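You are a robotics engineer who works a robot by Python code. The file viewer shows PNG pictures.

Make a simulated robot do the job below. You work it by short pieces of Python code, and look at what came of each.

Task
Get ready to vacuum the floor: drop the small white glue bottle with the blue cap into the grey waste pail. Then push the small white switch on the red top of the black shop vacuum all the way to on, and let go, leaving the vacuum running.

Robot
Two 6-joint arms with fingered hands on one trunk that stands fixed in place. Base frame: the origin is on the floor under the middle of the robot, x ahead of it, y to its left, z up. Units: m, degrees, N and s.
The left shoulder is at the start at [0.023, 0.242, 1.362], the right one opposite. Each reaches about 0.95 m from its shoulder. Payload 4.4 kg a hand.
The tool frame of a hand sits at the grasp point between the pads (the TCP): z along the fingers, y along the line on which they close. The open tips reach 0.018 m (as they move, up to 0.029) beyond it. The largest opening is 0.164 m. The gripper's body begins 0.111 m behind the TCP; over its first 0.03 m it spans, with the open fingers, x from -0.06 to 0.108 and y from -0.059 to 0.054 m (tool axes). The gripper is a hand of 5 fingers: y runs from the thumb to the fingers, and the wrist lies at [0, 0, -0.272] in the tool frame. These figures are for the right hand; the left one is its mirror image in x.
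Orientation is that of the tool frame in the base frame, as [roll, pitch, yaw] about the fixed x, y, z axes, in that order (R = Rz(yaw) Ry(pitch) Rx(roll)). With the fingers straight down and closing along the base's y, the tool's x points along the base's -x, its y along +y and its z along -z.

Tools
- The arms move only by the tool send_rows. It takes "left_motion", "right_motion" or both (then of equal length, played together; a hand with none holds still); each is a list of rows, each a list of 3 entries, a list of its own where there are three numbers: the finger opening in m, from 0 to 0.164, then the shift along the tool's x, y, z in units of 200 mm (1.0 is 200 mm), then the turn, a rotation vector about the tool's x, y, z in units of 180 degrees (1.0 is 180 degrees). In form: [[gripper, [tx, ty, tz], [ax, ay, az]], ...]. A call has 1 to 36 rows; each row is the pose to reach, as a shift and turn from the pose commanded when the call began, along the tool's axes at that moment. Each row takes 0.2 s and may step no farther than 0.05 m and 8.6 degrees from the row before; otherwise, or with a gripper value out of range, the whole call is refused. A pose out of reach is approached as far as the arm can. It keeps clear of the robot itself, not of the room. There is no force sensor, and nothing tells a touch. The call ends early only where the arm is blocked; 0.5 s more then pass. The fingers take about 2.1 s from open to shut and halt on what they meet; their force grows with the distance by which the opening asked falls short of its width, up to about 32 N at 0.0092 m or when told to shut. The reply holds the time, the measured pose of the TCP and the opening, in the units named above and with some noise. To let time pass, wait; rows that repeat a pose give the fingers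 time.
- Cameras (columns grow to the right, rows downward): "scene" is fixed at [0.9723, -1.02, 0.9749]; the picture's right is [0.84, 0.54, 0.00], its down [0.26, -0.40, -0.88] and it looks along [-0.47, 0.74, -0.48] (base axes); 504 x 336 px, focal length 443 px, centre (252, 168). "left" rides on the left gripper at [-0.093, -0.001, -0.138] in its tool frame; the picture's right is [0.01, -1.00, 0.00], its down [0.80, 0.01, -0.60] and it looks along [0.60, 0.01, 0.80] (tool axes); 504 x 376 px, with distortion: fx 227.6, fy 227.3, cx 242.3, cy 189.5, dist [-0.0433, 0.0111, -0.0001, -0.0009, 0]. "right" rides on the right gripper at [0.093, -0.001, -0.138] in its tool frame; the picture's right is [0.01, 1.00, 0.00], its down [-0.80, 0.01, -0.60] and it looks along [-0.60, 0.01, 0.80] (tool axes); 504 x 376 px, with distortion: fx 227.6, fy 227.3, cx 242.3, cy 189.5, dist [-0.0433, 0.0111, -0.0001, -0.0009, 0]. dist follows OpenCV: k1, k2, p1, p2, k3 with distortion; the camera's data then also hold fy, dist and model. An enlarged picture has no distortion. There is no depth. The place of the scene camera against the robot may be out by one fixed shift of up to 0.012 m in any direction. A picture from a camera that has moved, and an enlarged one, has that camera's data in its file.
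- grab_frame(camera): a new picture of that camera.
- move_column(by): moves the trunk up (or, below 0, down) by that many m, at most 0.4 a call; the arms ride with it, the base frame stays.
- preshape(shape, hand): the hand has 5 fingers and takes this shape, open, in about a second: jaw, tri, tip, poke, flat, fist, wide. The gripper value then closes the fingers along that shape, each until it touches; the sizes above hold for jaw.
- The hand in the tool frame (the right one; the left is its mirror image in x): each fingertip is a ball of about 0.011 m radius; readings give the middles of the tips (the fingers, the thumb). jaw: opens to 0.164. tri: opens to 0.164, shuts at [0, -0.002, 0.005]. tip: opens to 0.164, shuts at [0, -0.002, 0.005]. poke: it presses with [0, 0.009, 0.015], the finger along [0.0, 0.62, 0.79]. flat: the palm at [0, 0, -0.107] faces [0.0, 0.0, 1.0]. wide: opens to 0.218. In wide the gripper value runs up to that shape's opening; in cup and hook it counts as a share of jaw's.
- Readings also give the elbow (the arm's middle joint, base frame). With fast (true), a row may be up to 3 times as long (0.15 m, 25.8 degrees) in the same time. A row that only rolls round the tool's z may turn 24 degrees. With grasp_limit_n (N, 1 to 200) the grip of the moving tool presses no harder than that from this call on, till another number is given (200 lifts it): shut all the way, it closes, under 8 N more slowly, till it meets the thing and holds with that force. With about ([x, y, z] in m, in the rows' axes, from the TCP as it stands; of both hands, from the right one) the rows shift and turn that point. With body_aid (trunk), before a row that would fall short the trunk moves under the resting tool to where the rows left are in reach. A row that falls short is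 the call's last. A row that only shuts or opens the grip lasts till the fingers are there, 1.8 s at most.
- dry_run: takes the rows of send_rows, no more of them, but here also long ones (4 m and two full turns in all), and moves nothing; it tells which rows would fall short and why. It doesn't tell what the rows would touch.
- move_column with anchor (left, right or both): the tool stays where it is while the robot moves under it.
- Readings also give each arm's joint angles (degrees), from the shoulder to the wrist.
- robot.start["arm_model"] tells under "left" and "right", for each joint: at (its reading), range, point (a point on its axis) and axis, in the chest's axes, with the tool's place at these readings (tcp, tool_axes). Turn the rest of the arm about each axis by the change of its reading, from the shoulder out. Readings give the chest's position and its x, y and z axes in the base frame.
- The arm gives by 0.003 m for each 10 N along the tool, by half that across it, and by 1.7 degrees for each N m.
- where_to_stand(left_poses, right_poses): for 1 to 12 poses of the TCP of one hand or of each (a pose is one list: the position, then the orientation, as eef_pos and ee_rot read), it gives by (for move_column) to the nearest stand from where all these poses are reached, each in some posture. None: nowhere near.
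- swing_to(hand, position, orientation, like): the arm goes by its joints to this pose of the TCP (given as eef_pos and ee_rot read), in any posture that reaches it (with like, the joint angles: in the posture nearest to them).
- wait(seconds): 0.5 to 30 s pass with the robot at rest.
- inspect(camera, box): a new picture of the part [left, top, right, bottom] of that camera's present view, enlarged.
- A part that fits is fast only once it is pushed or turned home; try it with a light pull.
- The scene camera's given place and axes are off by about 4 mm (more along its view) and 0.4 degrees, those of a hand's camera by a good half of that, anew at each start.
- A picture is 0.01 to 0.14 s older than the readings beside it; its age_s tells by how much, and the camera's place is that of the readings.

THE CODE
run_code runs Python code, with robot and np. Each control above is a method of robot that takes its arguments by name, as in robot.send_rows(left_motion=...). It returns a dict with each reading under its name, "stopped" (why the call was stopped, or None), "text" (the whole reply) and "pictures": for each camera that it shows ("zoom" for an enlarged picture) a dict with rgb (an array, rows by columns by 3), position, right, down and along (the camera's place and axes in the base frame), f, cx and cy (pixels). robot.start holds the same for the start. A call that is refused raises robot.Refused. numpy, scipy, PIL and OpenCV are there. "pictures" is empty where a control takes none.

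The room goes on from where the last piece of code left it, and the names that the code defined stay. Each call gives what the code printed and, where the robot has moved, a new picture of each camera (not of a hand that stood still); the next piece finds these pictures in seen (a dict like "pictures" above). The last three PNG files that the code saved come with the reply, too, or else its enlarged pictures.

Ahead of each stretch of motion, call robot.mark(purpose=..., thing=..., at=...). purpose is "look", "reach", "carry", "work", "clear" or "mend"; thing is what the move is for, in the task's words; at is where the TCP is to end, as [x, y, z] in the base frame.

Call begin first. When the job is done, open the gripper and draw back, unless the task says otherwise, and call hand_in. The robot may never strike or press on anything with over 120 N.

Request:
begin()

```text
The code runs in /workdir/runs/start0.
time_s: 0.0
left_eef_pos: [0.4077, 0.2413, 0.6861]
left_ee_rot: [179.9, -0.1, -180.0]
left_grip_width: 0.1637
left_shape: jaw
left_fingertips: [[-0.0429, 0.0932, 0.006], [-0.0138, 0.093, 0.0058], [0.0139, 0.0927, 0.0051], [0.0428, 0.093, 0.0071], [0.0, -0.0968, 0.003]]
left_joint angles: [5.1, 1.3, 0.0, 81.6, 1.4, -86.1, 91.3]
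left_elbow: [0.0825, 0.251, 1.0112]
right_eef_pos: [0.2903, -0.4326, 0.6871]
right_ee_rot: [-180.0, 0.0, -179.9]
right_grip_width: 0.1641
right_shape: jaw
right_fingertips: [[0.0434, 0.0929, 0.0066], [0.0135, 0.0929, 0.0072], [-0.0142, 0.0925, 0.0072], [-0.0426, 0.0926, 0.0068], [-0.0003, -0.0969, 0.0041]]
right_joint angles: [-12.0, 26.6, 0.0, 91.5, 26.8, -79.6, -93.0]
right_elbow: [-0.0267, -0.4019, 1.0443]
trunk travel left (down, up): [-0.614, 0.128]
chest position: [0.004, -0.001, 1.3612]
chest axes: [[1.0, 0.0002, -0.0067], [-0.0002, 1.0, 0.0013], [0.0067, -0.0013, 1.0]]
at 0 s; pictures: scene, right, left
```

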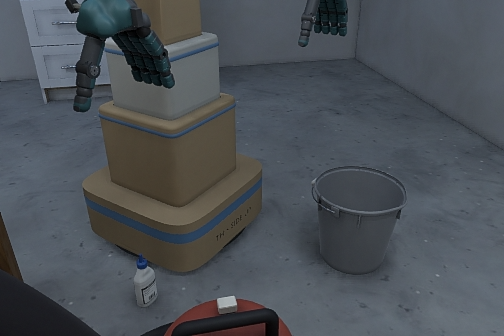

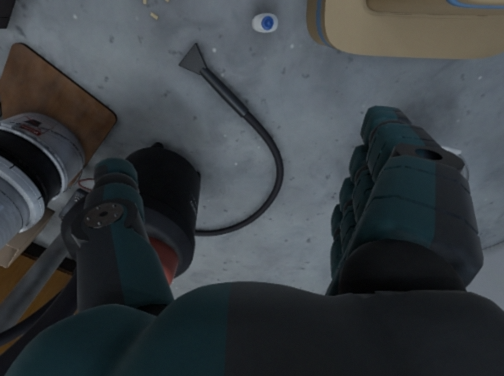

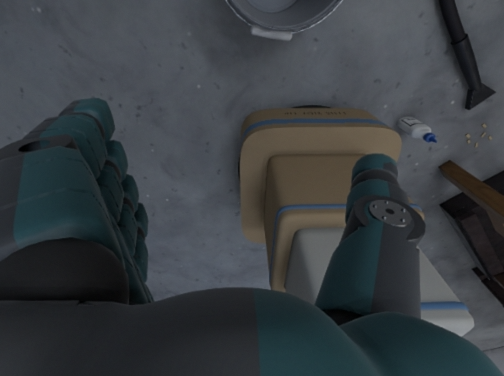

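```python
import numpy as np, cv2
from PIL import Image
print(robot.start.keys())
for k,v in robot.start['pictures'].items():
    print(k,{a:(b if a!='rgb' else b.shape) for a,b in v.items()})
print(robot.start['arm_model'])
print(robot.start['text'])
for k,v in robot.start['pictures'].items():
    Image.fromarray(v['rgb']).resize((1512,int(v['rgb'].shape[0]*3)),Image.LANCZOS).save(f's_{k}.png')
```

```text
dict_keys(['stopped', 'text', 'time_s', 'left_eef_pos', 'left_ee_rot', 'left_grip_width', 'left_shape', 'left_fingertips', 'left_joint angles', 'left_elbow', 'right_eef_pos', 'right_ee_rot', 'right_grip_width', 'right_shape', 'right_fingertips', 'right_joint angles', 'right_elbow', 'trunk travel left (down, up)', 'chest position', 'chest axes', 'pictures', 'arm_model'])
scene {'position': array([ 0.9723, -1.02  ,  0.9749]), 'right': array([0.843 , 0.5379, 0.    ]), 'down': array([ 0.2557, -0.4007, -0.8798]), 'along': array([-0.4732,  0.7417, -0.4754]), 'f': 442.6, 'cx': 252.0, 'cy': 168.0, 'age_s': 0.027, 'rgb': (336, 504, 3)}
right {'position': array([ 0.1984, -0.4328,  0.8252]), 'right': array([-0.0135,  0.9999,  0.0018]), 'down': array([0.8016, 0.0097, 0.5979]), 'along': array([ 0.5977,  0.0095, -0.8016]), 'f': 227.6, 'cx': 242.3, 'cy': 189.5, 'fy': 227.3, 'dist': array([-0.0433,  0.0111, -0.0001, -0.0009,  0.    ]), 'model': 'radial', 'age_s': 0.049, 'rgb': (376, 504, 3)}
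left {'position': array([0.5018, 0.2411, 0.8249]), 'right': array([-1.210e-02, -9.999e-01, -3.000e-04]), 'down': array([-0.8005,  0.0095,  0.5993]), 'along': array([-0.5993,  0.0075, -0.8005]), 'f': 227.6, 'cx': 242.3, 'cy': 189.5, 'fy': 227.3, 'dist': array([-0.0433,  0.0111, -0.0001, -0.0009,  0.    ]), 'model': 'radial', 'age_s': 0.047, 'rgb': (376, 504, 3)}
{'left': {'at': [5.1, 1.29, 0.0, 81.61, 1.36, -86.15, 91.32], 'range': [[-66.0, 170.0], [-23.0, 147.0], [0.0, 0.0], [2.0, 144.0], [-164.0, 164.0], [-115.0, 115.0], [-172.0, 172.0]], 'point': [[0.0156, 0.1722, 0.0009], [0.0175, 0.2441, 0.0009], [0.0269, 0.2463, -0.1048], [0.0796, 0.2504, -0.3486], [0.182, 0.2487, -0.3854], [0.4036, 0.2437, -0.3983], [0.4041, 0.2436, -0.4533]], 'axis': [[0.0009, -0.9557, -0.2943], [0.9958, -0.0261, 0.0881], [0.0, 0.0, 0.0], [-0.0243, -0.9995, -0.0222], [-0.998, 0.023, 0.0581], [-0.0229, -0.9997, 0.0015], [-0.009, 0.0017, 1.0]], 'slides': [False, False, False, False, False, False, False], 'tcp': [0.406, 0.2432, -0.6703], 'tool_axes': [[-1.0, -0.0001, -0.009], [-0.0001, 1.0, -0.0017], [0.009, -0.0017, -1.0]]}, 'right': {'at': [-11.99, 26.62, 0.0, 91.47, 26.84, -79.56, -92.96], 'range': [[-66.0, 170.0], [-23.0, 147.0], [0.0, 0.0], [2.0, 144.0], [-164.0, 164.0], [-115.0, 115.0], [-172.0, 172.0]], 'point': [[0.0156, -0.1686, 0.0013], [0.0112, -0.2405, 0.0018], [-0.0102, -0.2874, -0.0908], [-0.0301, -0.399, -0.3131], [0.0672, -0.4179, -0.3582], [0.2856, -0.4291, -0.3965], [0.286, -0.4292, -0.4515]], 'axis': [[-0.001, -0.955, 0.2968], [-0.9788, 0.0617, 0.1952], [0.0, 0.0, 0.0], [0.0326, -0.8945, 0.4459], [0.9837, -0.0502, -0.1727], [-0.0508, -0.9987, 0.0014], [0.0085, -0.0018, -1.0]], 'slides': [False, False, False, False, False, False, False], 'tcp': [0.2879, -0.4296, -0.6685], 'tool_axes':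 [[-1.0, -0.0009, -0.0085], [-0.0009, 1.0, -0.0018], [0.0085, -0.0018, -1.0]]}}
time_s: 0.0
left_eef_pos: [0.4077, 0.2413, 0.6861]
left_ee_rot: [179.9, -0.1, -180.0]
left_grip_width: 0.1637
left_shape: jaw
left_fingertips: [[-0.0429, 0.0932, 0.006], [-0.0138, 0.093, 0.0058], [0.0139, 0.0927, 0.0051], [0.0428, 0.093, 0.0071], [0.0, -0.0968, 0.003]]
left_joint angles: [5.1, 1.3, 0.0, 81.6, 1.4, -86.1, 91.3]
left_elbow: [0.0825, 0.251, 1.0112]
right_eef_pos: [0.2903, -0.4326, 0.6871]
right_ee_rot: [-180.0, 0.0, -179.9]
right_grip_width: 0.1641
right_shape: jaw
right_fingertips: [[0.0434, 0.0929, 0.0066], [0.0135, 0.0929, 0.0072], [-0.0142, 0.0925, 0.0072], [-0.0426, 0.0926, 0.0068], [-0.0003, -0.0969, 0.0041]]
right_joint angles: [-12.0, 26.6, 0.0, 91.5, 26.8, -79.6, -93.0]
right_elbow: [-0.0267, -0.4019, 1.0443]
trunk travel left (down, up): [-0.614, 0.128]
chest position: [0.004, -0.001, 1.3612]
chest axes: [[1.0, 0.0002, -0.0067], [-0.0002, 1.0, 0.0013], [0.0067, -0.0013, 1.0]]
at 0 s; pictures: s_scene.png, s_right.png, s_left.png
```

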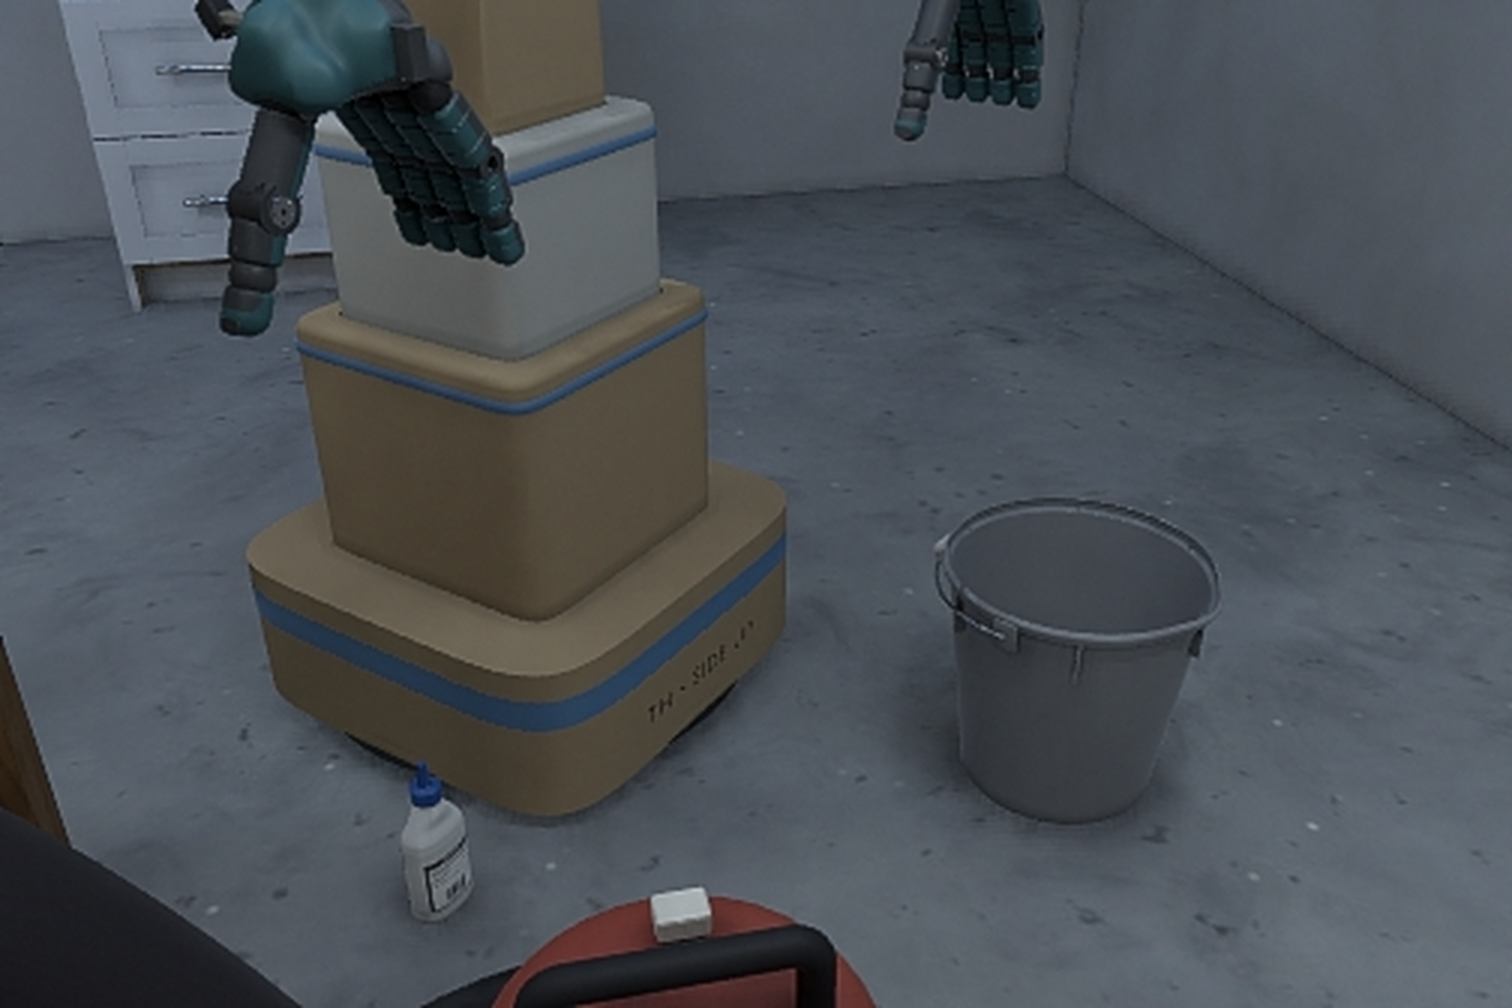

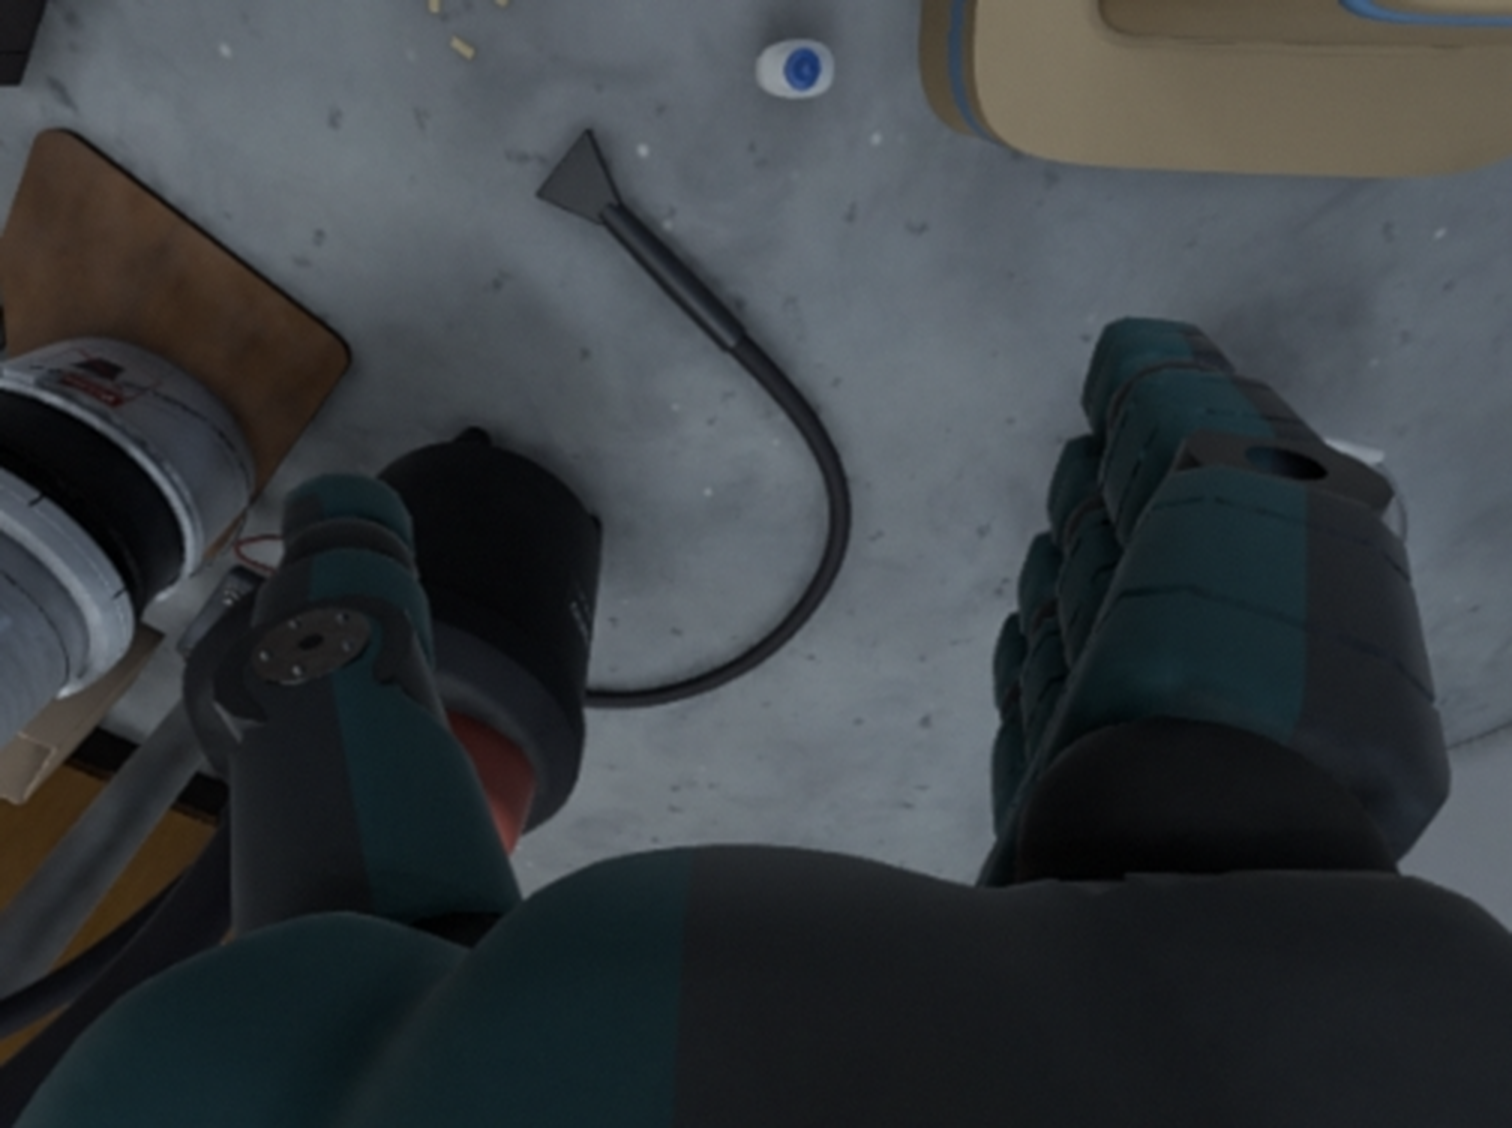

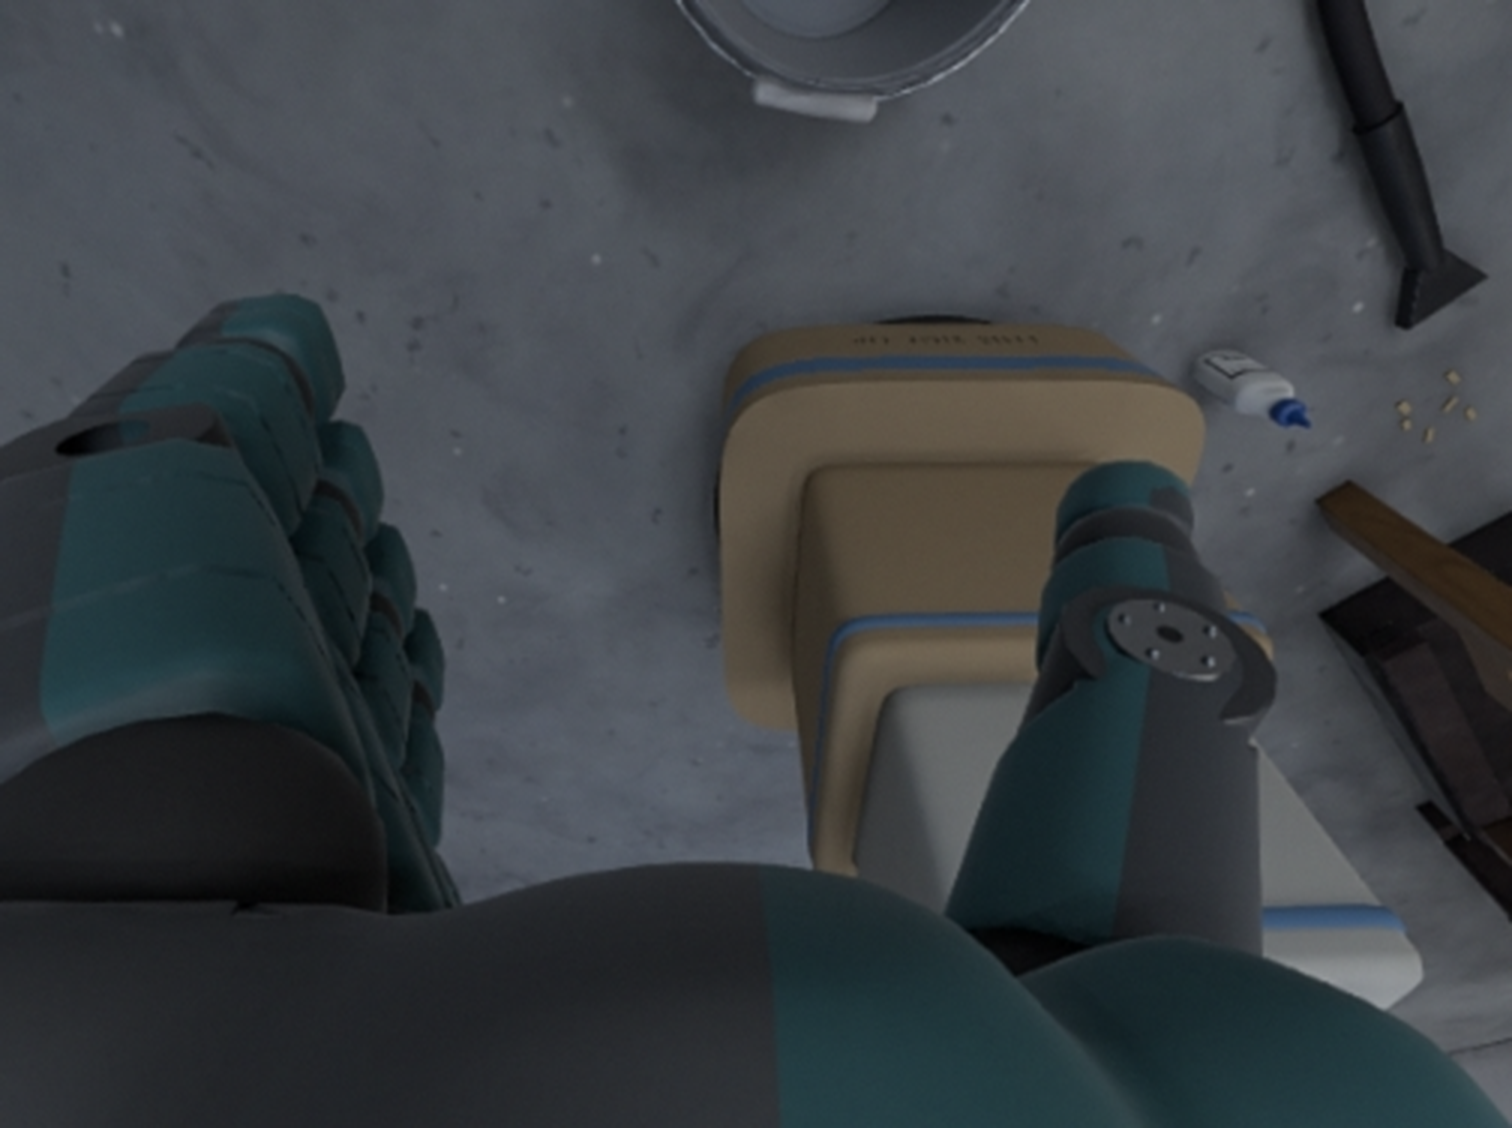

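```python
def zoom(cam, box, name):
    r=robot.inspect(camera=cam, box=box)
    p=r['pictures']['zoom']
    Image.fromarray(p['rgb']).save(name)
    print(name,p['rgb'].shape,{a:b for a,b in p.items() if a!='rgb'})
    return p
zs_sw=zoom('scene',[180,270,280,336],'z1.png')
zs_bt=zoom('scene',[105,248,189,312],'z2.png')
zr_bt=zoom('right',[235,0,295,45],'z3.png')
```

```text
z1.png (336, 504, 3) {'position': array([ 0.9723, -1.02  ,  0.9749]), 'right': array([0.843 , 0.5379, 0.    ]), 'down': array([ 0.2557, -0.4007, -0.8798]), 'along': array([-0.4732,  0.7417, -0.4754]), 'f': 2230.6, 'cx': 362.9, 'cy': -510.7, 'age_s': 0.027}
z2.png (336, 504, 3) {'position': array([ 0.9723, -1.02  ,  0.9749]), 'right': array([0.843 , 0.5379, 0.    ]), 'down': array([ 0.2557, -0.4007, -0.8798]), 'along': array([-0.4732,  0.7417, -0.4754]), 'f': 2323.5, 'cx': 803.2, 'cy': -420.0, 'age_s': 0.027}
z3.png (376, 504, 3) {'position': array([ 0.1984, -0.4328,  0.8252]), 'right': array([-0.0135,  0.9999,  0.0018]), 'down': array([0.8016, 0.0097, 0.5979]), 'along': array([ 0.5977,  0.0095, -0.8016]), 'f': 1780.2, 'cx': 68.2, 'cy': 1526.0, 'age_s': 0.049}
at 0 s; pictures: z1.png, z2.png, z3.png
```

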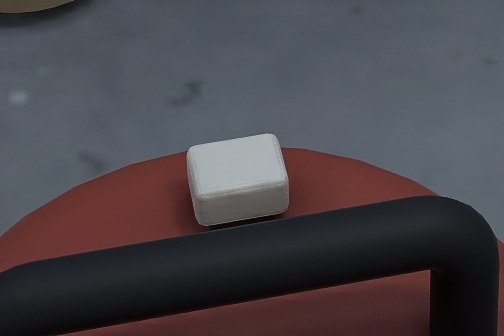

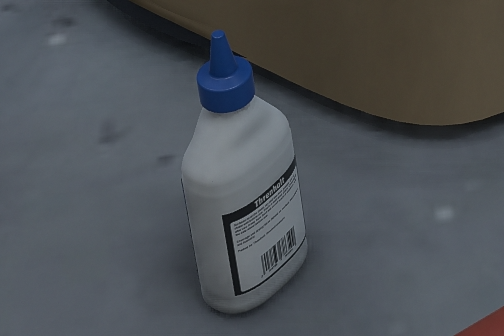

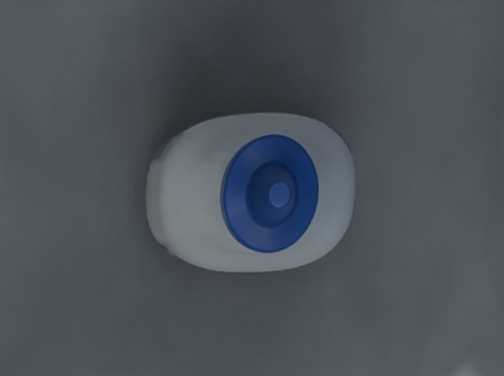

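```python
def ray(p,u,v):
    if 'dist' in p and p.get('dist') is not None and np.any(p['dist']):
        K=np.array([[p['f'],0,p['cx']],[0,p.get('fy',p['f']),p['cy']],[0,0,1]])
        x,y=cv2.undistortPoints(np.array([[[u,v]]],float),K,np.array(p['dist'],float))[0,0]
    else:
        x=(u-p['cx'])/p['f']; y=(v-p['cy'])/p.get('fy',p['f'])
    d=p['along']+x*p['right']+y*p['down']
    return np.array(p['position']),d/np.linalg.norm(d)
def onz(p,u,v,z):
    o,d=ray(p,u,v); return o+d*(z-o[2])/d[2]
def tri(*obs):
    A=np.zeros((3,3));b=np.zeros(3);rs=[]
    for p,u,v in obs:
        o,d=ray(p,u,v);M=np.eye(3)-np.outer(d,d);A+=M;b+=M@o;rs.append((o,M))
    X=np.linalg.solve(A,b)
    return X,[round(float(np.linalg.norm(M@(X-o))),4) for o,M in rs]
def proj(p,X):
    q=np.array(X)-p['position']; x=q@p['right']/(q@p['along']); y=q@p['down']/(q@p['along'])
    if 'dist' in p:
        k1,k2,p1,p2,k3=p['dist']; r2=x*x+y*y; s=1+k1*r2+k2*r2*r2
        x,y=x*s+2*p1*x*y+p2*(r2+2*x*x), y*s+p1*(r2+2*y*y)+2*p2*x*y
    return np.array([p['cx']+p['f']*x,p['cy']+p.get('fy',p['f'])*y])
np.set_printoptions(precision=4,suppress=True)
S=robot.start['pictures']['scene'];R0=robot.start['pictures']['right'];L0=robot.start['pictures']['left']
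zl_bt=zoom('left',[385,100,453,151],'z1.png')
print('tip',tri((zs_bt,218,33),(zr_bt,279,194),(L0,1311/3,425/3)))
print('tip',tri((zs_bt,218,33),(zr_bt,279,194)))
print('cap top',tri((zs_bt,224,71),(zr_bt,271,191)))
print('bottom',onz(zs_bt,232,313,0),onz(zs_bt,307,258,0),onz(zs_bt,202,295,0))
for z in [0.1,0.12]:
    print([onz(zr_bt,u,v,z) for u,v in [(160,190),(355,190),(265,113),(255,271)]])
# pail
for z in [0.22,0.25,0.28,0.3]:
    print(z,[onz(S,u/3,v/3,z) for u,v in [(947,565),(1218,580),(1080,500),(1090,640)]], [onz(L0,u/3,v/3,z) for u,v in [(680,0),(850,95),(1027,0)]])
print('pail bottom',[onz(S,u/3,v/3,0) for u,v in [(960,760),(1060,822),(1150,780)]])
zp=zoom('scene',[280,150,450,280],'z2.png')
zv=zoom('right',[80,130,250,300],'z3.png')
```

```text
z1.png (376, 504, 3) {'position': array([0.5018, 0.2411, 0.8249]), 'right': array([-0.0121, -0.9999, -0.0003]), 'down': array([-0.8005,  0.0095,  0.5993]), 'along': array([-0.5993,  0.0075, -0.8005]), 'f': 1565.4, 'cx': -1000.3, 'cy': 642.6, 'age_s': 0.047}
tip (array([ 0.1956, -0.3706,  0.179 ]), [0.0041, 0.001, 0.0034])
tip (array([ 0.1954, -0.3723,  0.1833]), [0.0018, 0.0018])
cap top (array([ 0.1948, -0.372 ,  0.157 ]), [0.0015, 0.0015])
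bottom [ 0.1957 -0.3946  0.    ] [ 0.2018 -0.341   0.    ] [ 0.1718 -0.3939  0.    ]
[array([ 0.1957, -0.4016,  0.1   ]), array([ 0.1949, -0.3381,  0.1   ]), array([ 0.1756, -0.369 ,  0.1   ]), array([ 0.2169, -0.369 ,  0.1   ])]
[array([ 0.1958, -0.4025,  0.12  ]), array([ 0.195 , -0.3407,  0.12  ]), array([ 0.1763, -0.3707,  0.12  ]), array([ 0.2164, -0.3708,  0.12  ])]
0.22 [array([0.4744, 0.1518, 0.22  ]), array([0.735 , 0.2808, 0.22  ]), array([0.5439, 0.3759, 0.22  ]), array([0.6587, 0.0959, 0.22  ])] [array([0.5416, 0.273 , 0.22  ]), array([0.4849, 0.1504, 0.22  ]), array([0.5406, 0.0319, 0.22  ])]
0.25 [array([0.4942, 0.1052, 0.25  ]), array([0.7445, 0.2291, 0.25  ]), array([0.5609, 0.3204, 0.25  ]), array([0.6711, 0.0516, 0.25  ])] [array([0.5396, 0.2714, 0.25  ]), array([0.4857, 0.1549, 0.25  ]), array([0.5386, 0.0422, 0.25  ])]
0.28 [array([0.514 , 0.0586, 0.28  ]), array([0.7539, 0.1774, 0.28  ]), array([0.578 , 0.2649, 0.28  ]), array([0.6836, 0.0072, 0.28  ])] [array([0.5376, 0.2698, 0.28  ]), array([0.4866, 0.1594, 0.28  ]), array([0.5367, 0.0526, 0.28  ])]
0.3 [array([0.5272, 0.0276, 0.3   ]), array([0.7602, 0.1429, 0.3   ]), array([0.5893, 0.228 , 0.3   ]), array([ 0.6919, -0.0223,  0.3   ])] [array([0.5363, 0.2688, 0.3   ]), array([0.4871, 0.1624, 0.3   ]), array([0.5354, 0.0595, 0.3   ])]
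pail bottom [array([0.5274, 0.1092, 0.    ]), array([0.6612, 0.0725, 0.    ]), array([0.7207, 0.1915, 0.    ])]
z2.png (336, 504, 3) {'position': array([ 0.9723, -1.02  ,  0.9749]), 'right': array([0.843 , 0.5379, 0.    ]), 'down': array([ 0.2557, -0.4007, -0.8798]), 'along': array([-0.4732,  0.7417, -0.4754]), 'f': 1143.9, 'cx': -40.1, 'cy': 46.5, 'age_s': 0.027}
z3.png (376, 504, 3) {'position': array([ 0.1984, -0.4328,  0.8252]), 'right': array([-0.0135,  0.9999,  0.0018]), 'down': array([0.8016, 0.0097, 0.5979]), 'along': array([ 0.5977,  0.0095, -0.8016]), 'f': 491.2, 'cx': 423.0, 'cy': 131.1, 'age_s': 0.049}
at 0 s; pictures: z1.png, z2.png, z3.png
```

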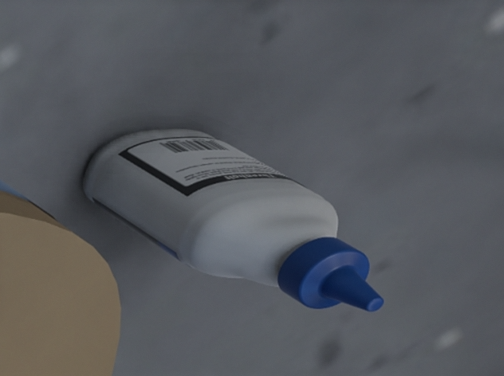

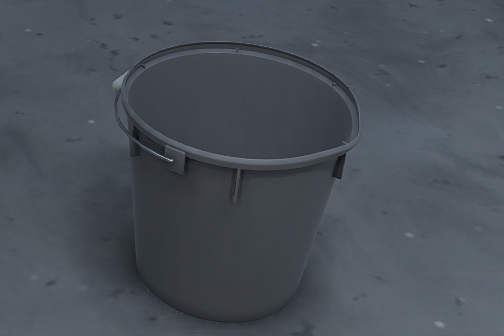

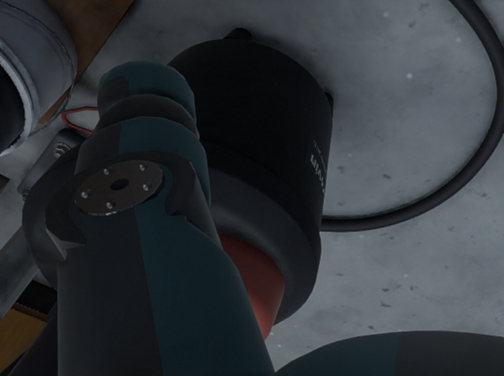

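```python
zs_sw2=zoom('scene',[203,288,251,320],'z1.png')
Image.fromarray(zs_sw2['rgb']).resize((1008,672),Image.LANCZOS).save('z1.png')
z=zoom('scene',[120,240,320,336],'z2.png')
# base corner
for zz in [0.16,0.18,0.2,0.22]:
    print(zz,'scene',[onz(S,u/3,v/3,zz) for u,v in [(248,555),(400,630),(540,678),(700,580),(785,500)]])
    print('  right',[onz(R0,u/3,v/3,zz) for u,v in [(975,10),(975,80),(1020,150),(1200,170),(1400,178)]])
    print('  left',[onz(L0,u/3,v/3,zz) for u,v in [(722,480),(900,378),(1200,420)]])
# pail fit
from scipy.optimize import least_squares
pts_s=[(122,92),(135,68),(180,48),(240,43),(300,55),(345,85),(359,118),(345,148),(300,163),(240,165),(180,150),(135,120)]
pts_l=[(680/3,0),(720/3,50/3),(800/3,88/3),(880/3,95/3),(960/3,62/3),(1027/3,0)]
def res(q):
    return [np.linalg.norm(onz(zp,u,v,q[2])[:2]-q[:2])-q[3] for u,v in pts_s]+[np.linalg.norm(onz(L0,u,v,q[2])[:2]-q[:2])-q[3] for u,v in pts_l]
s=least_squares(res,[0.62,0.16,0.26,0.14]);print(s.x,s.fun)
# vacuum body from right cam
print('vac', [onz(zv,u,v,0.03) for u,v in [(172,62),(235,38),(300,58),(332,100)]])
for zz in [0.45,0.5,0.55,0.6]:
    print(zz,onz(zs_sw,236,163,zz))
```

```text
z1.png (336, 504, 3) {'position': array([ 0.9723, -1.02  ,  0.9749]), 'right': array([0.843 , 0.5379, 0.    ]), 'down': array([ 0.2557, -0.4007, -0.8798]), 'along': array([-0.4732,  0.7417, -0.4754]), 'f': 4647.0, 'cx': 514.5, 'cy': -1260.0, 'age_s': 0.027}
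z2.png (336, 504, 3) {'position': array([ 0.9723, -1.02  ,  0.9749]), 'right': array([0.843 , 0.5379, 0.    ]), 'down': array([ 0.2557, -0.4007, -0.8798]), 'along': array([-0.4732,  0.7417, -0.4754]), 'f': 1115.3, 'cx': 332.6, 'cy': -87.4, 'age_s': 0.027}
0.16 scene [array([-0.2854, -0.187 ,  0.16  ]), array([-0.0118, -0.2043,  0.16  ]), array([ 0.1765, -0.1899,  0.16  ]), array([0.2064, 0.0589, 0.16  ]), array([0.187 , 0.2808, 0.16  ])]
  right [array([ 0.1558, -0.241 ,  0.16  ]), array([ 0.2005, -0.2313,  0.16  ]), array([ 0.2485, -0.1823,  0.16  ]), array([ 0.2585, -0.0207,  0.16  ]), array([0.259 , 0.1611, 0.16  ])]
  left [array([0.1269, 0.2513, 0.16  ]), array([0.2429, 0.0693, 0.16  ]), array([ 0.1959, -0.2595,  0.16  ])]
0.18 scene [array([-0.2546, -0.2074,  0.18  ]), array([ 0.0123, -0.2243,  0.18  ]), array([ 0.1961, -0.2103,  0.18  ]), array([0.2252, 0.0324, 0.18  ]), array([0.2063, 0.2489, 0.18  ])]
  right [array([ 0.157 , -0.2468,  0.18  ]), array([ 0.2004, -0.2374,  0.18  ]), array([ 0.247 , -0.1898,  0.18  ]), array([ 0.2567, -0.0331,  0.18  ]), array([0.2572, 0.1432, 0.18  ])]
  left [array([0.1382, 0.251 , 0.18  ]), array([0.2507, 0.0744, 0.18  ]), array([ 0.2051, -0.2445,  0.18  ])]
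0.2 scene [array([-0.2237, -0.2279,  0.2   ]), array([ 0.0365, -0.2443,  0.2   ]), array([ 0.2156, -0.2307,  0.2   ]), array([0.244 , 0.0059, 0.2   ]), array([0.2256, 0.217 , 0.2   ])]
  right [array([ 0.1583, -0.2525,  0.2   ]), array([ 0.2003, -0.2435,  0.2   ]), array([ 0.2455, -0.1973,  0.2   ]), array([ 0.2549, -0.0454,  0.2   ]), array([0.2554, 0.1254, 0.2   ])]
  left [array([0.1494, 0.2507, 0.2   ]), array([0.2585, 0.0796, 0.2   ]), array([ 0.2143, -0.2294,  0.2   ])]
0.22 scene [array([-0.1928, -0.2483,  0.22  ]), array([ 0.0606, -0.2643,  0.22  ]), array([ 0.2351, -0.251 ,  0.22  ]), array([ 0.2628, -0.0205,  0.22  ]), array([0.2449, 0.1851, 0.22  ])]
  right [array([ 0.1596, -0.2583,  0.22  ]), array([ 0.2003, -0.2495,  0.22  ]), array([ 0.244 , -0.2049,  0.22  ]), array([ 0.2531, -0.0578,  0.22  ]), array([0.2535, 0.1075, 0.22  ])]
  left [array([0.1607, 0.2504, 0.22  ]), array([0.2663, 0.0848, 0.22  ]), array([ 0.2235, -0.2144,  0.22  ])]
[0.6232 0.1572 0.2655 0.141 ] [ 0.0019 -0.0007 -0.0022  0.0041  0.0065 -0.0029 -0.0061  0.0003 -0.0003
  0.0029  0.0035  0.0019  0.0004  0.001  -0.0038 -0.0024 -0.0023 -0.0019]
vac [array([ 0.6395, -0.8838,  0.03  ]), array([ 0.59  , -0.7585,  0.03  ]), array([ 0.6284, -0.6491,  0.03  ]), array([ 0.7187, -0.5998,  0.03  ])]
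0.45 [ 0.6579 -0.6021  0.45  ]
0.5 [ 0.6878 -0.6419  0.5   ]
0.55 [ 0.7178 -0.6817  0.55  ]
0.6 [ 0.7477 -0.7215  0.6   ]
at 0 s; pictures: z1.png, z2.png
```

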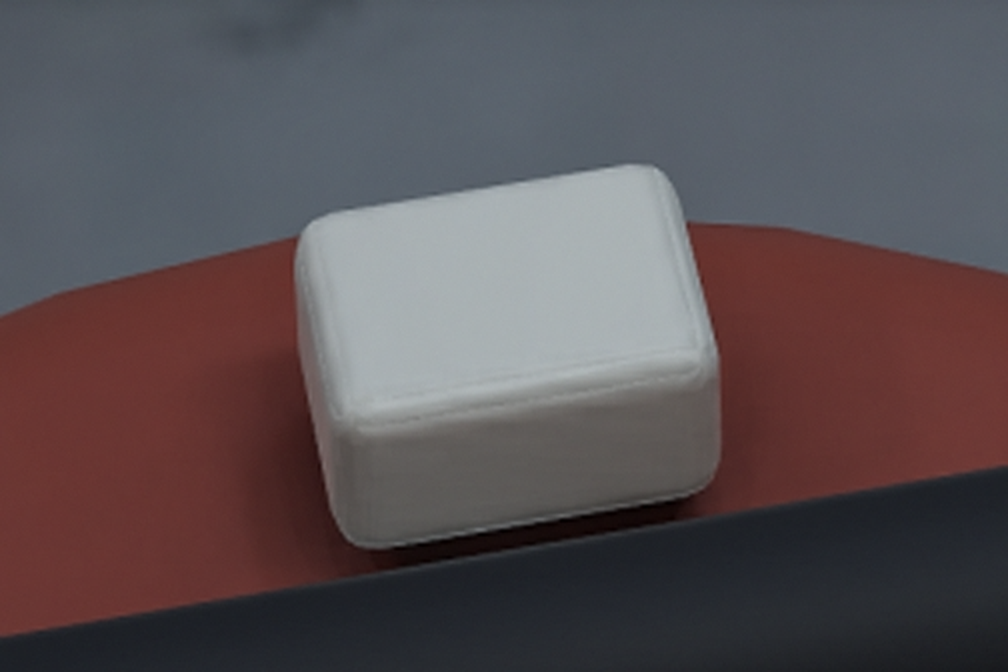

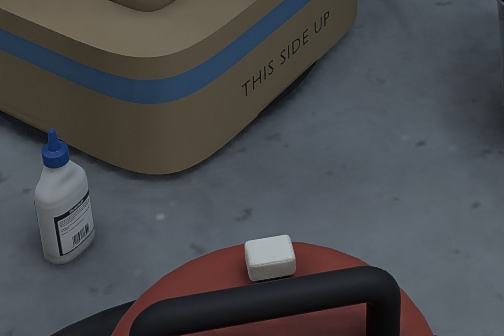

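```python
from scipy.spatial.transform import Rotation as Ro, Slerp
AM=robot.start['arm_model']
CH0=np.array(robot.start['chest position']); CA=np.array(robot.start['chest axes'])
print(CA)
def fk(side,q,dz=0,full=False):
    m=AM[side]; T=np.eye(4); pts=[]
    for i in range(7):
        a=np.array(m['axis'][i]); p=np.array(m['point'][i])
        pts.append(T[:3,:3]@p+T[:3,3])
        if np.linalg.norm(a)<0.5: continue
        Rm=Ro.from_rotvec(a/np.linalg.norm(a)*np.radians(q[i]-m['at'][i])).as_matrix()
        Ti=np.eye(4);Ti[:3,:3]=Rm;Ti[:3,3]=p-Rm@p; T=T@Ti
    P=T[:3,:3]@np.array(m['tcp'])+T[:3,3]; Rt=T[:3,:3]@np.array(m['tool_axes']).T
    C=CA.T
    o=CH0+[0,0,dz]
    if full: return o+C@P, C@Rt, [o+C@x for x in pts]
    return o+C@P, C@Rt
for s_ in ['left','right']:
    P,Rt=fk(s_,AM[s_]['at']);print(P,Ro.from_matrix(Rt).as_euler('xyz',degrees=True))
idx=[0,1,3,4,5,6]
def ik(side,P,Rt,dz,q0):
    rg=np.array(AM[side]['range'])[idx]
    def f(x):
        q=np.zeros(7);q[idx]=x
        p,r=fk(side,q,dz)
        return np.r_[p-P,0.3*Ro.from_matrix(r@Rt.T).as_rotvec()]
    x0=np.clip(np.array(q0)[idx],rg[:,0]+1e-3,rg[:,1]-1e-3)
    s=least_squares(f,x0,bounds=(rg[:,0],rg[:,1]),x_scale=30)
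    q=np.zeros(7);q[idx]=s.x
    return q,np.linalg.norm(s.fun)
def Rzy(z,y):
    z=np.array(z,float);z/=np.linalg.norm(z);y=np.array(y,float);y=y-z*(y@z);y/=np.linalg.norm(y)
    return np.c_[np.cross(y,z),y,z]
q0=AM['right']['at']
np.set_printoptions(precision=3,suppress=True,linewidth=160)
for dz in [-0.4,-0.45,-0.5,-0.55]:
  for nm,Rt in [('y=+y',Rzy([0,0,-1],[0,1,0])),('y=+x',Rzy([0,0,-1],[1,0,0])),('y=-x',Rzy([0,0,-1],[-1,0,0])),('y=+y tilt30',Rzy([0.5,0,-.866],[0,1,0])),('y=+x tilt20',Rzy([0.34,0,-.94],[1,0,0]))]:
    q,e=ik('right',np.array([0.195,-0.371,0.09]),Rt,dz,q0)
    print(dz,nm,q,round(e,4),fk('right',q,dz,True)[2][3])
```

```text
[[ 1.      0.0002 -0.0067]
 [-0.0002  1.      0.0013]
 [ 0.0067 -0.0013  1.    ]]
[0.4055 0.2432 0.6885] [-179.9771    0.1318 -179.9828]
[ 0.2875 -0.4297  0.6902] [-179.9715    0.1032 -179.9369]
-0.4 y=+y [  -8.314   11.9      0.      51.439   17.214  -44.43  -103.197] 0.0 [-0.005 -0.315  0.616]
-0.4 y=+x [ -8.307  11.896   0.     51.435  17.207 -44.433 -13.191] 0.0 [-0.005 -0.315  0.616]
-0.4 y=-x [  -7.039    6.148    0.      48.682   -4.637  -41.439 -172.   ] 0.0603 [ 0.004 -0.28   0.61 ]
-0.4 y=+y tilt30 [ -18.536   10.966    0.      48.424   85.987  -10.596 -172.   ] 0.0075 [-0.071 -0.306  0.624]
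-0.4 y=+x tilt20 [-17.095  11.361   0.     52.657  37.266 -19.204 -33.278] 0.0 [-0.062 -0.309  0.623]
-0.45 y=+y [ -15.371   12.71     0.      69.48    15.73   -55.252 -100.276] 0.0 [-0.051 -0.318  0.572]
-0.45 y=+x [-15.364  12.705   0.     69.477  15.723 -55.256 -10.272] 0.0 [-0.051 -0.318  0.572]
-0.45 y=-x [ -14.28     6.471    0.      68.      -2.587  -54.075 -172.   ] 0.0684 [-0.043 -0.28   0.565]
-0.45 y=+y tilt30 [ -26.732   11.663    0.      65.694   54.089  -14.649 -139.116] 0.0 [-0.122 -0.305  0.591]
-0.45 y=+x tilt20 [-24.843  12.066   0.     70.854  26.839 -28.659 -21.621] 0.0 [-0.11  -0.309  0.587]
-0.5 y=+y [-20.208  13.924   0.     83.354  15.738 -64.125 -98.109] 0.0 [-0.082 -0.323  0.531]
-0.5 y=+x [-20.2    13.919   0.     83.352  15.732 -64.13   -8.106] 0.0 [-0.082 -0.323  0.531]
-0.5 y=-x [ -19.09     9.147    0.      83.61     3.383  -65.689 -172.   ] 0.0725 [-0.074 -0.295  0.523]
-0.5 y=+y tilt30 [ -33.284   12.589    0.      80.889   37.382  -21.371 -120.835] 0.0 [-0.161 -0.306  0.56 ]
-0.5 y=+x tilt20 [-30.503  13.166   0.     84.984  23.164 -36.645 -16.104] 0.0 [-0.145 -0.312  0.553]
-0.55 y=+y [-23.738  15.696   0.     95.098  16.654 -72.063 -95.818] 0.0 [-0.104 -0.332  0.491]
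-0.55 y=+x [-23.729  15.689   0.     95.095  16.647 -72.069  -5.817] 0.0 [-0.104 -0.332  0.491]
-0.55 y=-x [ -23.064   15.148    0.      97.581   13.307  -75.932 -172.   ] 0.0677 [-0.1   -0.329  0.488]
-0.55 y=+y tilt30 [ -38.525   14.011    0.      93.593   30.431  -27.83  -111.664] 0.0 [-0.19  -0.309  0.529]
-0.55 y=+x tilt20 [-34.987  14.826   0.     97.047  21.645 -43.745 -11.944] 0.0 [-0.171 -0.317  0.519]
at 0 s; pictures: none, as the robot has not moved
```

```python
def zdir(tilt,az):
    t,a=np.radians([tilt,az]);return np.array([np.sin(t)*np.cos(a),np.sin(t)*np.sin(a),-np.cos(t)])
for dz in [-0.4,-0.45,-0.5,-0.55]:
  for P in [(0.61,0.145,0.33),(0.61,0.145,0.28)]:
    for tilt,az in [(30,45),(30,70),(40,45),(40,70),(50,50)]:
        Rt=Rzy(zdir(tilt,az),[1,0,0])
        q,e=ik('right',np.array(P),Rt,dz,[30,-10,0,40,0,-40,0])
        print(dz,P,tilt,az,q.round(0),round(e,4),fk('right',q,dz,True)[2][3])
```

```text
-0.4 (0.61, 0.145, 0.33) 30 45 [ 52. -18.   0.  10.   8. -30.  24.] 0.0055 [ 0.283 -0.091  0.762]
-0.4 (0.61, 0.145, 0.33) 30 70 [ 53. -14.   0.  10.  28. -40.   9.] 0.0257 [ 0.297 -0.11   0.766]
-0.4 (0.61, 0.145, 0.33) 40 45 [ 39. -18.   0.  26.  14. -28.  15.] 0.0 [ 0.238 -0.109  0.708]
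-0.4 (0.61, 0.145, 0.33) 40 70 [ 50. -12.   0.  10.  46. -36.  -6.] 0.0207 [ 0.293 -0.126  0.752]
-0.4 (0.61, 0.145, 0.33) 50 50 [ 37. -15.   0.  23.  49. -23. -13.] 0.0 [ 0.237 -0.127  0.699]
-0.4 (0.61, 0.145, 0.28) 30 45 [ 48. -18.   0.  10.   7. -25.  22.] 0.0346 [ 0.269 -0.097  0.743]
-0.4 (0.61, 0.145, 0.28) 30 70 [ 49. -14.   0.  10.  28. -35.   6.] 0.0528 [ 0.283 -0.114  0.748]
-0.4 (0.61, 0.145, 0.28) 40 45 [ 44. -17.   0.  10.  27. -16.   5.] 0.0254 [ 0.26  -0.108  0.728]
-0.4 (0.61, 0.145, 0.28) 40 70 [ 47. -12.   0.  10.  47. -32. -10.] 0.0498 [ 0.279 -0.129  0.735]
-0.4 (0.61, 0.145, 0.28) 50 50 [ 41. -14.   0.  10.  73. -17. -37.] 0.0295 [ 0.254 -0.125  0.713]
-0.45 (0.61, 0.145, 0.33) 30 45 [ 40. -20.   0.  39.  -0. -50.  24.] 0.0 [ 0.236 -0.094  0.665]
-0.45 (0.61, 0.145, 0.33) 30 70 [ 58. -14.   0.  10.  29. -45.  11.] 0.0015 [ 0.311 -0.106  0.738]
-0.45 (0.61, 0.145, 0.33) 40 45 [ 30. -20.   0.  48.   6. -43.  18.] 0.0 [ 0.199 -0.103  0.634]
-0.45 (0.61, 0.145, 0.33) 40 70 [ 46. -12.   0.  25.  36. -47.   4.] 0.0 [ 0.279 -0.132  0.684]
-0.45 (0.61, 0.145, 0.33) 50 50 [ 27. -17.   0.  48.  27. -36.   5.] 0.0 [ 0.189 -0.123  0.62 ]
-0.45 (0.61, 0.145, 0.28) 30 45 [ 52. -18.   0.  10.   8. -30.  24.] 0.0055 [ 0.283 -0.091  0.712]
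-0.45 (0.61, 0.145, 0.28) 30 70 [ 53. -14.   0.  10.  28. -40.   9.] 0.0257 [ 0.297 -0.11   0.716]
-0.45 (0.61, 0.145, 0.28) 40 45 [ 39. -18.   0.  26.  14. -28.  15.] 0.0 [ 0.238 -0.109  0.658]
-0.45 (0.61, 0.145, 0.28) 40 70 [ 50. -12.   0.  10.  46. -36.  -6.] 0.0207 [ 0.293 -0.126  0.702]
-0.45 (0.61, 0.145, 0.28) 50 50 [ 37. -15.   0.  23.  49. -23. -13.] 0.0 [ 0.237 -0.127  0.649]
-0.5 (0.61, 0.145, 0.33) 30 45 [ 36. -22.   0.  53.  -3. -61.  24.] 0.0 [ 0.218 -0.087  0.606]
-0.5 (0.61, 0.145, 0.33) 30 70 [ 46. -15.   0.  39.  18. -64.  19.] 0.0 [ 0.271 -0.114  0.635]
-0.5 (0.61, 0.145, 0.33) 40 45 [ 28. -22.   0.  60.   3. -53.  19.] 0.0 [ 0.182 -0.092  0.58 ]
-0.5 (0.61, 0.145, 0.33) 40 70 [ 40. -13.   0.  45.  28. -60.  13.] 0.0 [ 0.25  -0.132  0.608]
-0.5 (0.61, 0.145, 0.33) 50 50 [ 24. -20.   0.  61.  20. -46.  11.] 0.0 [ 0.169 -0.112  0.565]
-0.5 (0.61, 0.145, 0.28) 30 45 [ 40. -20.   0.  39.  -0. -50.  24.] 0.0 [ 0.236 -0.094  0.615]
-0.5 (0.61, 0.145, 0.28) 30 70 [ 58. -14.   0.  10.  29. -45.  11.] 0.0015 [ 0.311 -0.106  0.688]
-0.5 (0.61, 0.145, 0.28) 40 45 [ 30. -20.   0.  48.   6. -43.  18.] 0.0 [ 0.199 -0.103  0.584]
-0.5 (0.61, 0.145, 0.28) 40 70 [ 46. -12.   0.  25.  36. -47.   4.] 0.0 [ 0.279 -0.132  0.634]
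-0.5 (0.61, 0.145, 0.28) 50 50 [ 27. -17.   0.  48.  27. -36.   5.] 0.0 [ 0.189 -0.123  0.57 ]
-0.55 (0.61, 0.145, 0.33) 30 45 [ 36. -23.   0.  61.  -3. -69.  24.] 0.0036 [ 0.216 -0.081  0.557]
-0.55 (0.61, 0.145, 0.33) 30 70 [ 44. -16.   0.  51.  15. -73.  22.] 0.0 [ 0.262 -0.111  0.578]
-0.55 (0.61, 0.145, 0.33) 40 45 [ 28. -23.   0.  68.   3. -61.  20.] 0.0079 [ 0.184 -0.089  0.533]
-0.55 (0.61, 0.145, 0.33) 40 70 [ 38. -14.   0.  57.  24. -69.  18.] 0.0 [ 0.241 -0.128  0.552]
-0.55 (0.61, 0.145, 0.33) 50 50 [ 22. -22.   0.  71.  15. -55.  15.] 0.0 [ 0.16  -0.101  0.516]
-0.55 (0.61, 0.145, 0.28) 30 45 [ 36. -22.   0.  53.  -3. -61.  24.] 0.0 [ 0.218 -0.087  0.556]
-0.55 (0.61, 0.145, 0.28) 30 70 [ 46. -15.   0.  39.  18. -64.  19.] 0.0 [ 0.271 -0.114  0.585]
-0.55 (0.61, 0.145, 0.28) 40 45 [ 28. -22.   0.  60.   3. -53.  19.] 0.0 [ 0.182 -0.092  0.53 ]
-0.55 (0.61, 0.145, 0.28) 40 70 [ 40. -13.   0.  45.  28. -60.  13.] 0.0 [ 0.25  -0.132  0.558]
-0.55 (0.61, 0.145, 0.28) 50 50 [ 24. -20.   0.  61.  20. -46.  11.] 0.0 [ 0.169 -0.112  0.515]
at 0 s; pictures: none, as the robot has not moved
```

```python
za=zoom('left',[400,130,504,330],'z1.png')
zb=zoom('scene',[0,190,150,336],'z2.png')
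zc=zoom('right',[0,0,180,135],'z3.png')
print('leg foot',onz(L0,1317/3,500/3,0),onz(L0,1348/3,482/3,0),onz(L0,1340/3,535/3,0))
for zz in [0.2,0.3,0.4,0.5]:
    print(zz,onz(L0,1511/3,570/3,zz),onz(L0,1511/3,650/3,zz),'scene',onz(S,2/3,635/3,zz),onz(S,70/3,845/3,zz))
print('dark',onz(L0,1320/3,612/3,0),onz(L0,1511/3,515/3,0),onz(R0,20/3,85/3,0))
print('nozzle',onz(R0,590/3,130/3,0),onz(R0,540/3,193/3,0),'board',onz(R0,55/3,130/3,0),onz(R0,350/3,355/3,0))
```

```text
z1.png (376, 504, 3) {'position': array([0.502, 0.241, 0.825]), 'right': array([-0.012, -1.   , -0.   ]), 'down': array([-0.8  ,  0.009,  0.599]), 'along': array([-0.599,  0.007, -0.8  ]), 'f': 409.0, 'cx': 7.9, 'cy': 111.6, 'age_s': 0.047}
z2.png (336, 504, 3) {'position': array([ 0.972, -1.02 ,  0.975]), 'right': array([0.843, 0.538, 0.   ]), 'down': array([ 0.256, -0.401, -0.88 ]), 'along': array([-0.473,  0.742, -0.475]), 'f': 1018.5, 'cx': 579.9, 'cy': -50.6, 'age_s': 0.027}
z3.png (376, 504, 3) {'position': array([ 0.198, -0.433,  0.825]), 'right': array([-0.013,  1.   ,  0.002]), 'down': array([0.802, 0.01 , 0.598]), 'along': array([ 0.598,  0.009, -0.802]), 'f': 599.9, 'cx': 666.5, 'cy': 520.9, 'age_s': 0.049}
leg foot [-0.002 -0.605  0.   ] [ 0.027 -0.635  0.   ] [-0.064 -0.672  0.   ]
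0.2 [ 0.02  -0.691  0.2  ] [-0.113 -0.784  0.2  ] scene [-0.305 -0.473  0.2  ] [ 0.041 -0.621  0.2  ]
0.3 [ 0.097 -0.541  0.3  ] [-0.014 -0.62   0.3  ] scene [-0.14  -0.544  0.3  ] [ 0.161 -0.673  0.3  ]
0.4 [ 0.175 -0.392  0.4  ] [ 0.084 -0.456  0.4  ] scene [ 0.025 -0.614  0.4  ] [ 0.281 -0.724  0.4  ]
0.5 [ 0.252 -0.243  0.5  ] [ 0.182 -0.292  0.5  ] scene [ 0.19  -0.685  0.5  ] [ 0.401 -0.776  0.5  ]
dark [-0.216 -0.72   0.   ] [-0.031 -0.917  0.   ] [ 0.212 -1.145  0.   ]
nozzle [ 0.251 -0.571  0.   ] [ 0.31  -0.631  0.   ] board [ 0.25  -1.131  0.   ] [ 0.49  -0.893  0.   ]
at 0 s; pictures: z1.png, z2.png, z3.png
```

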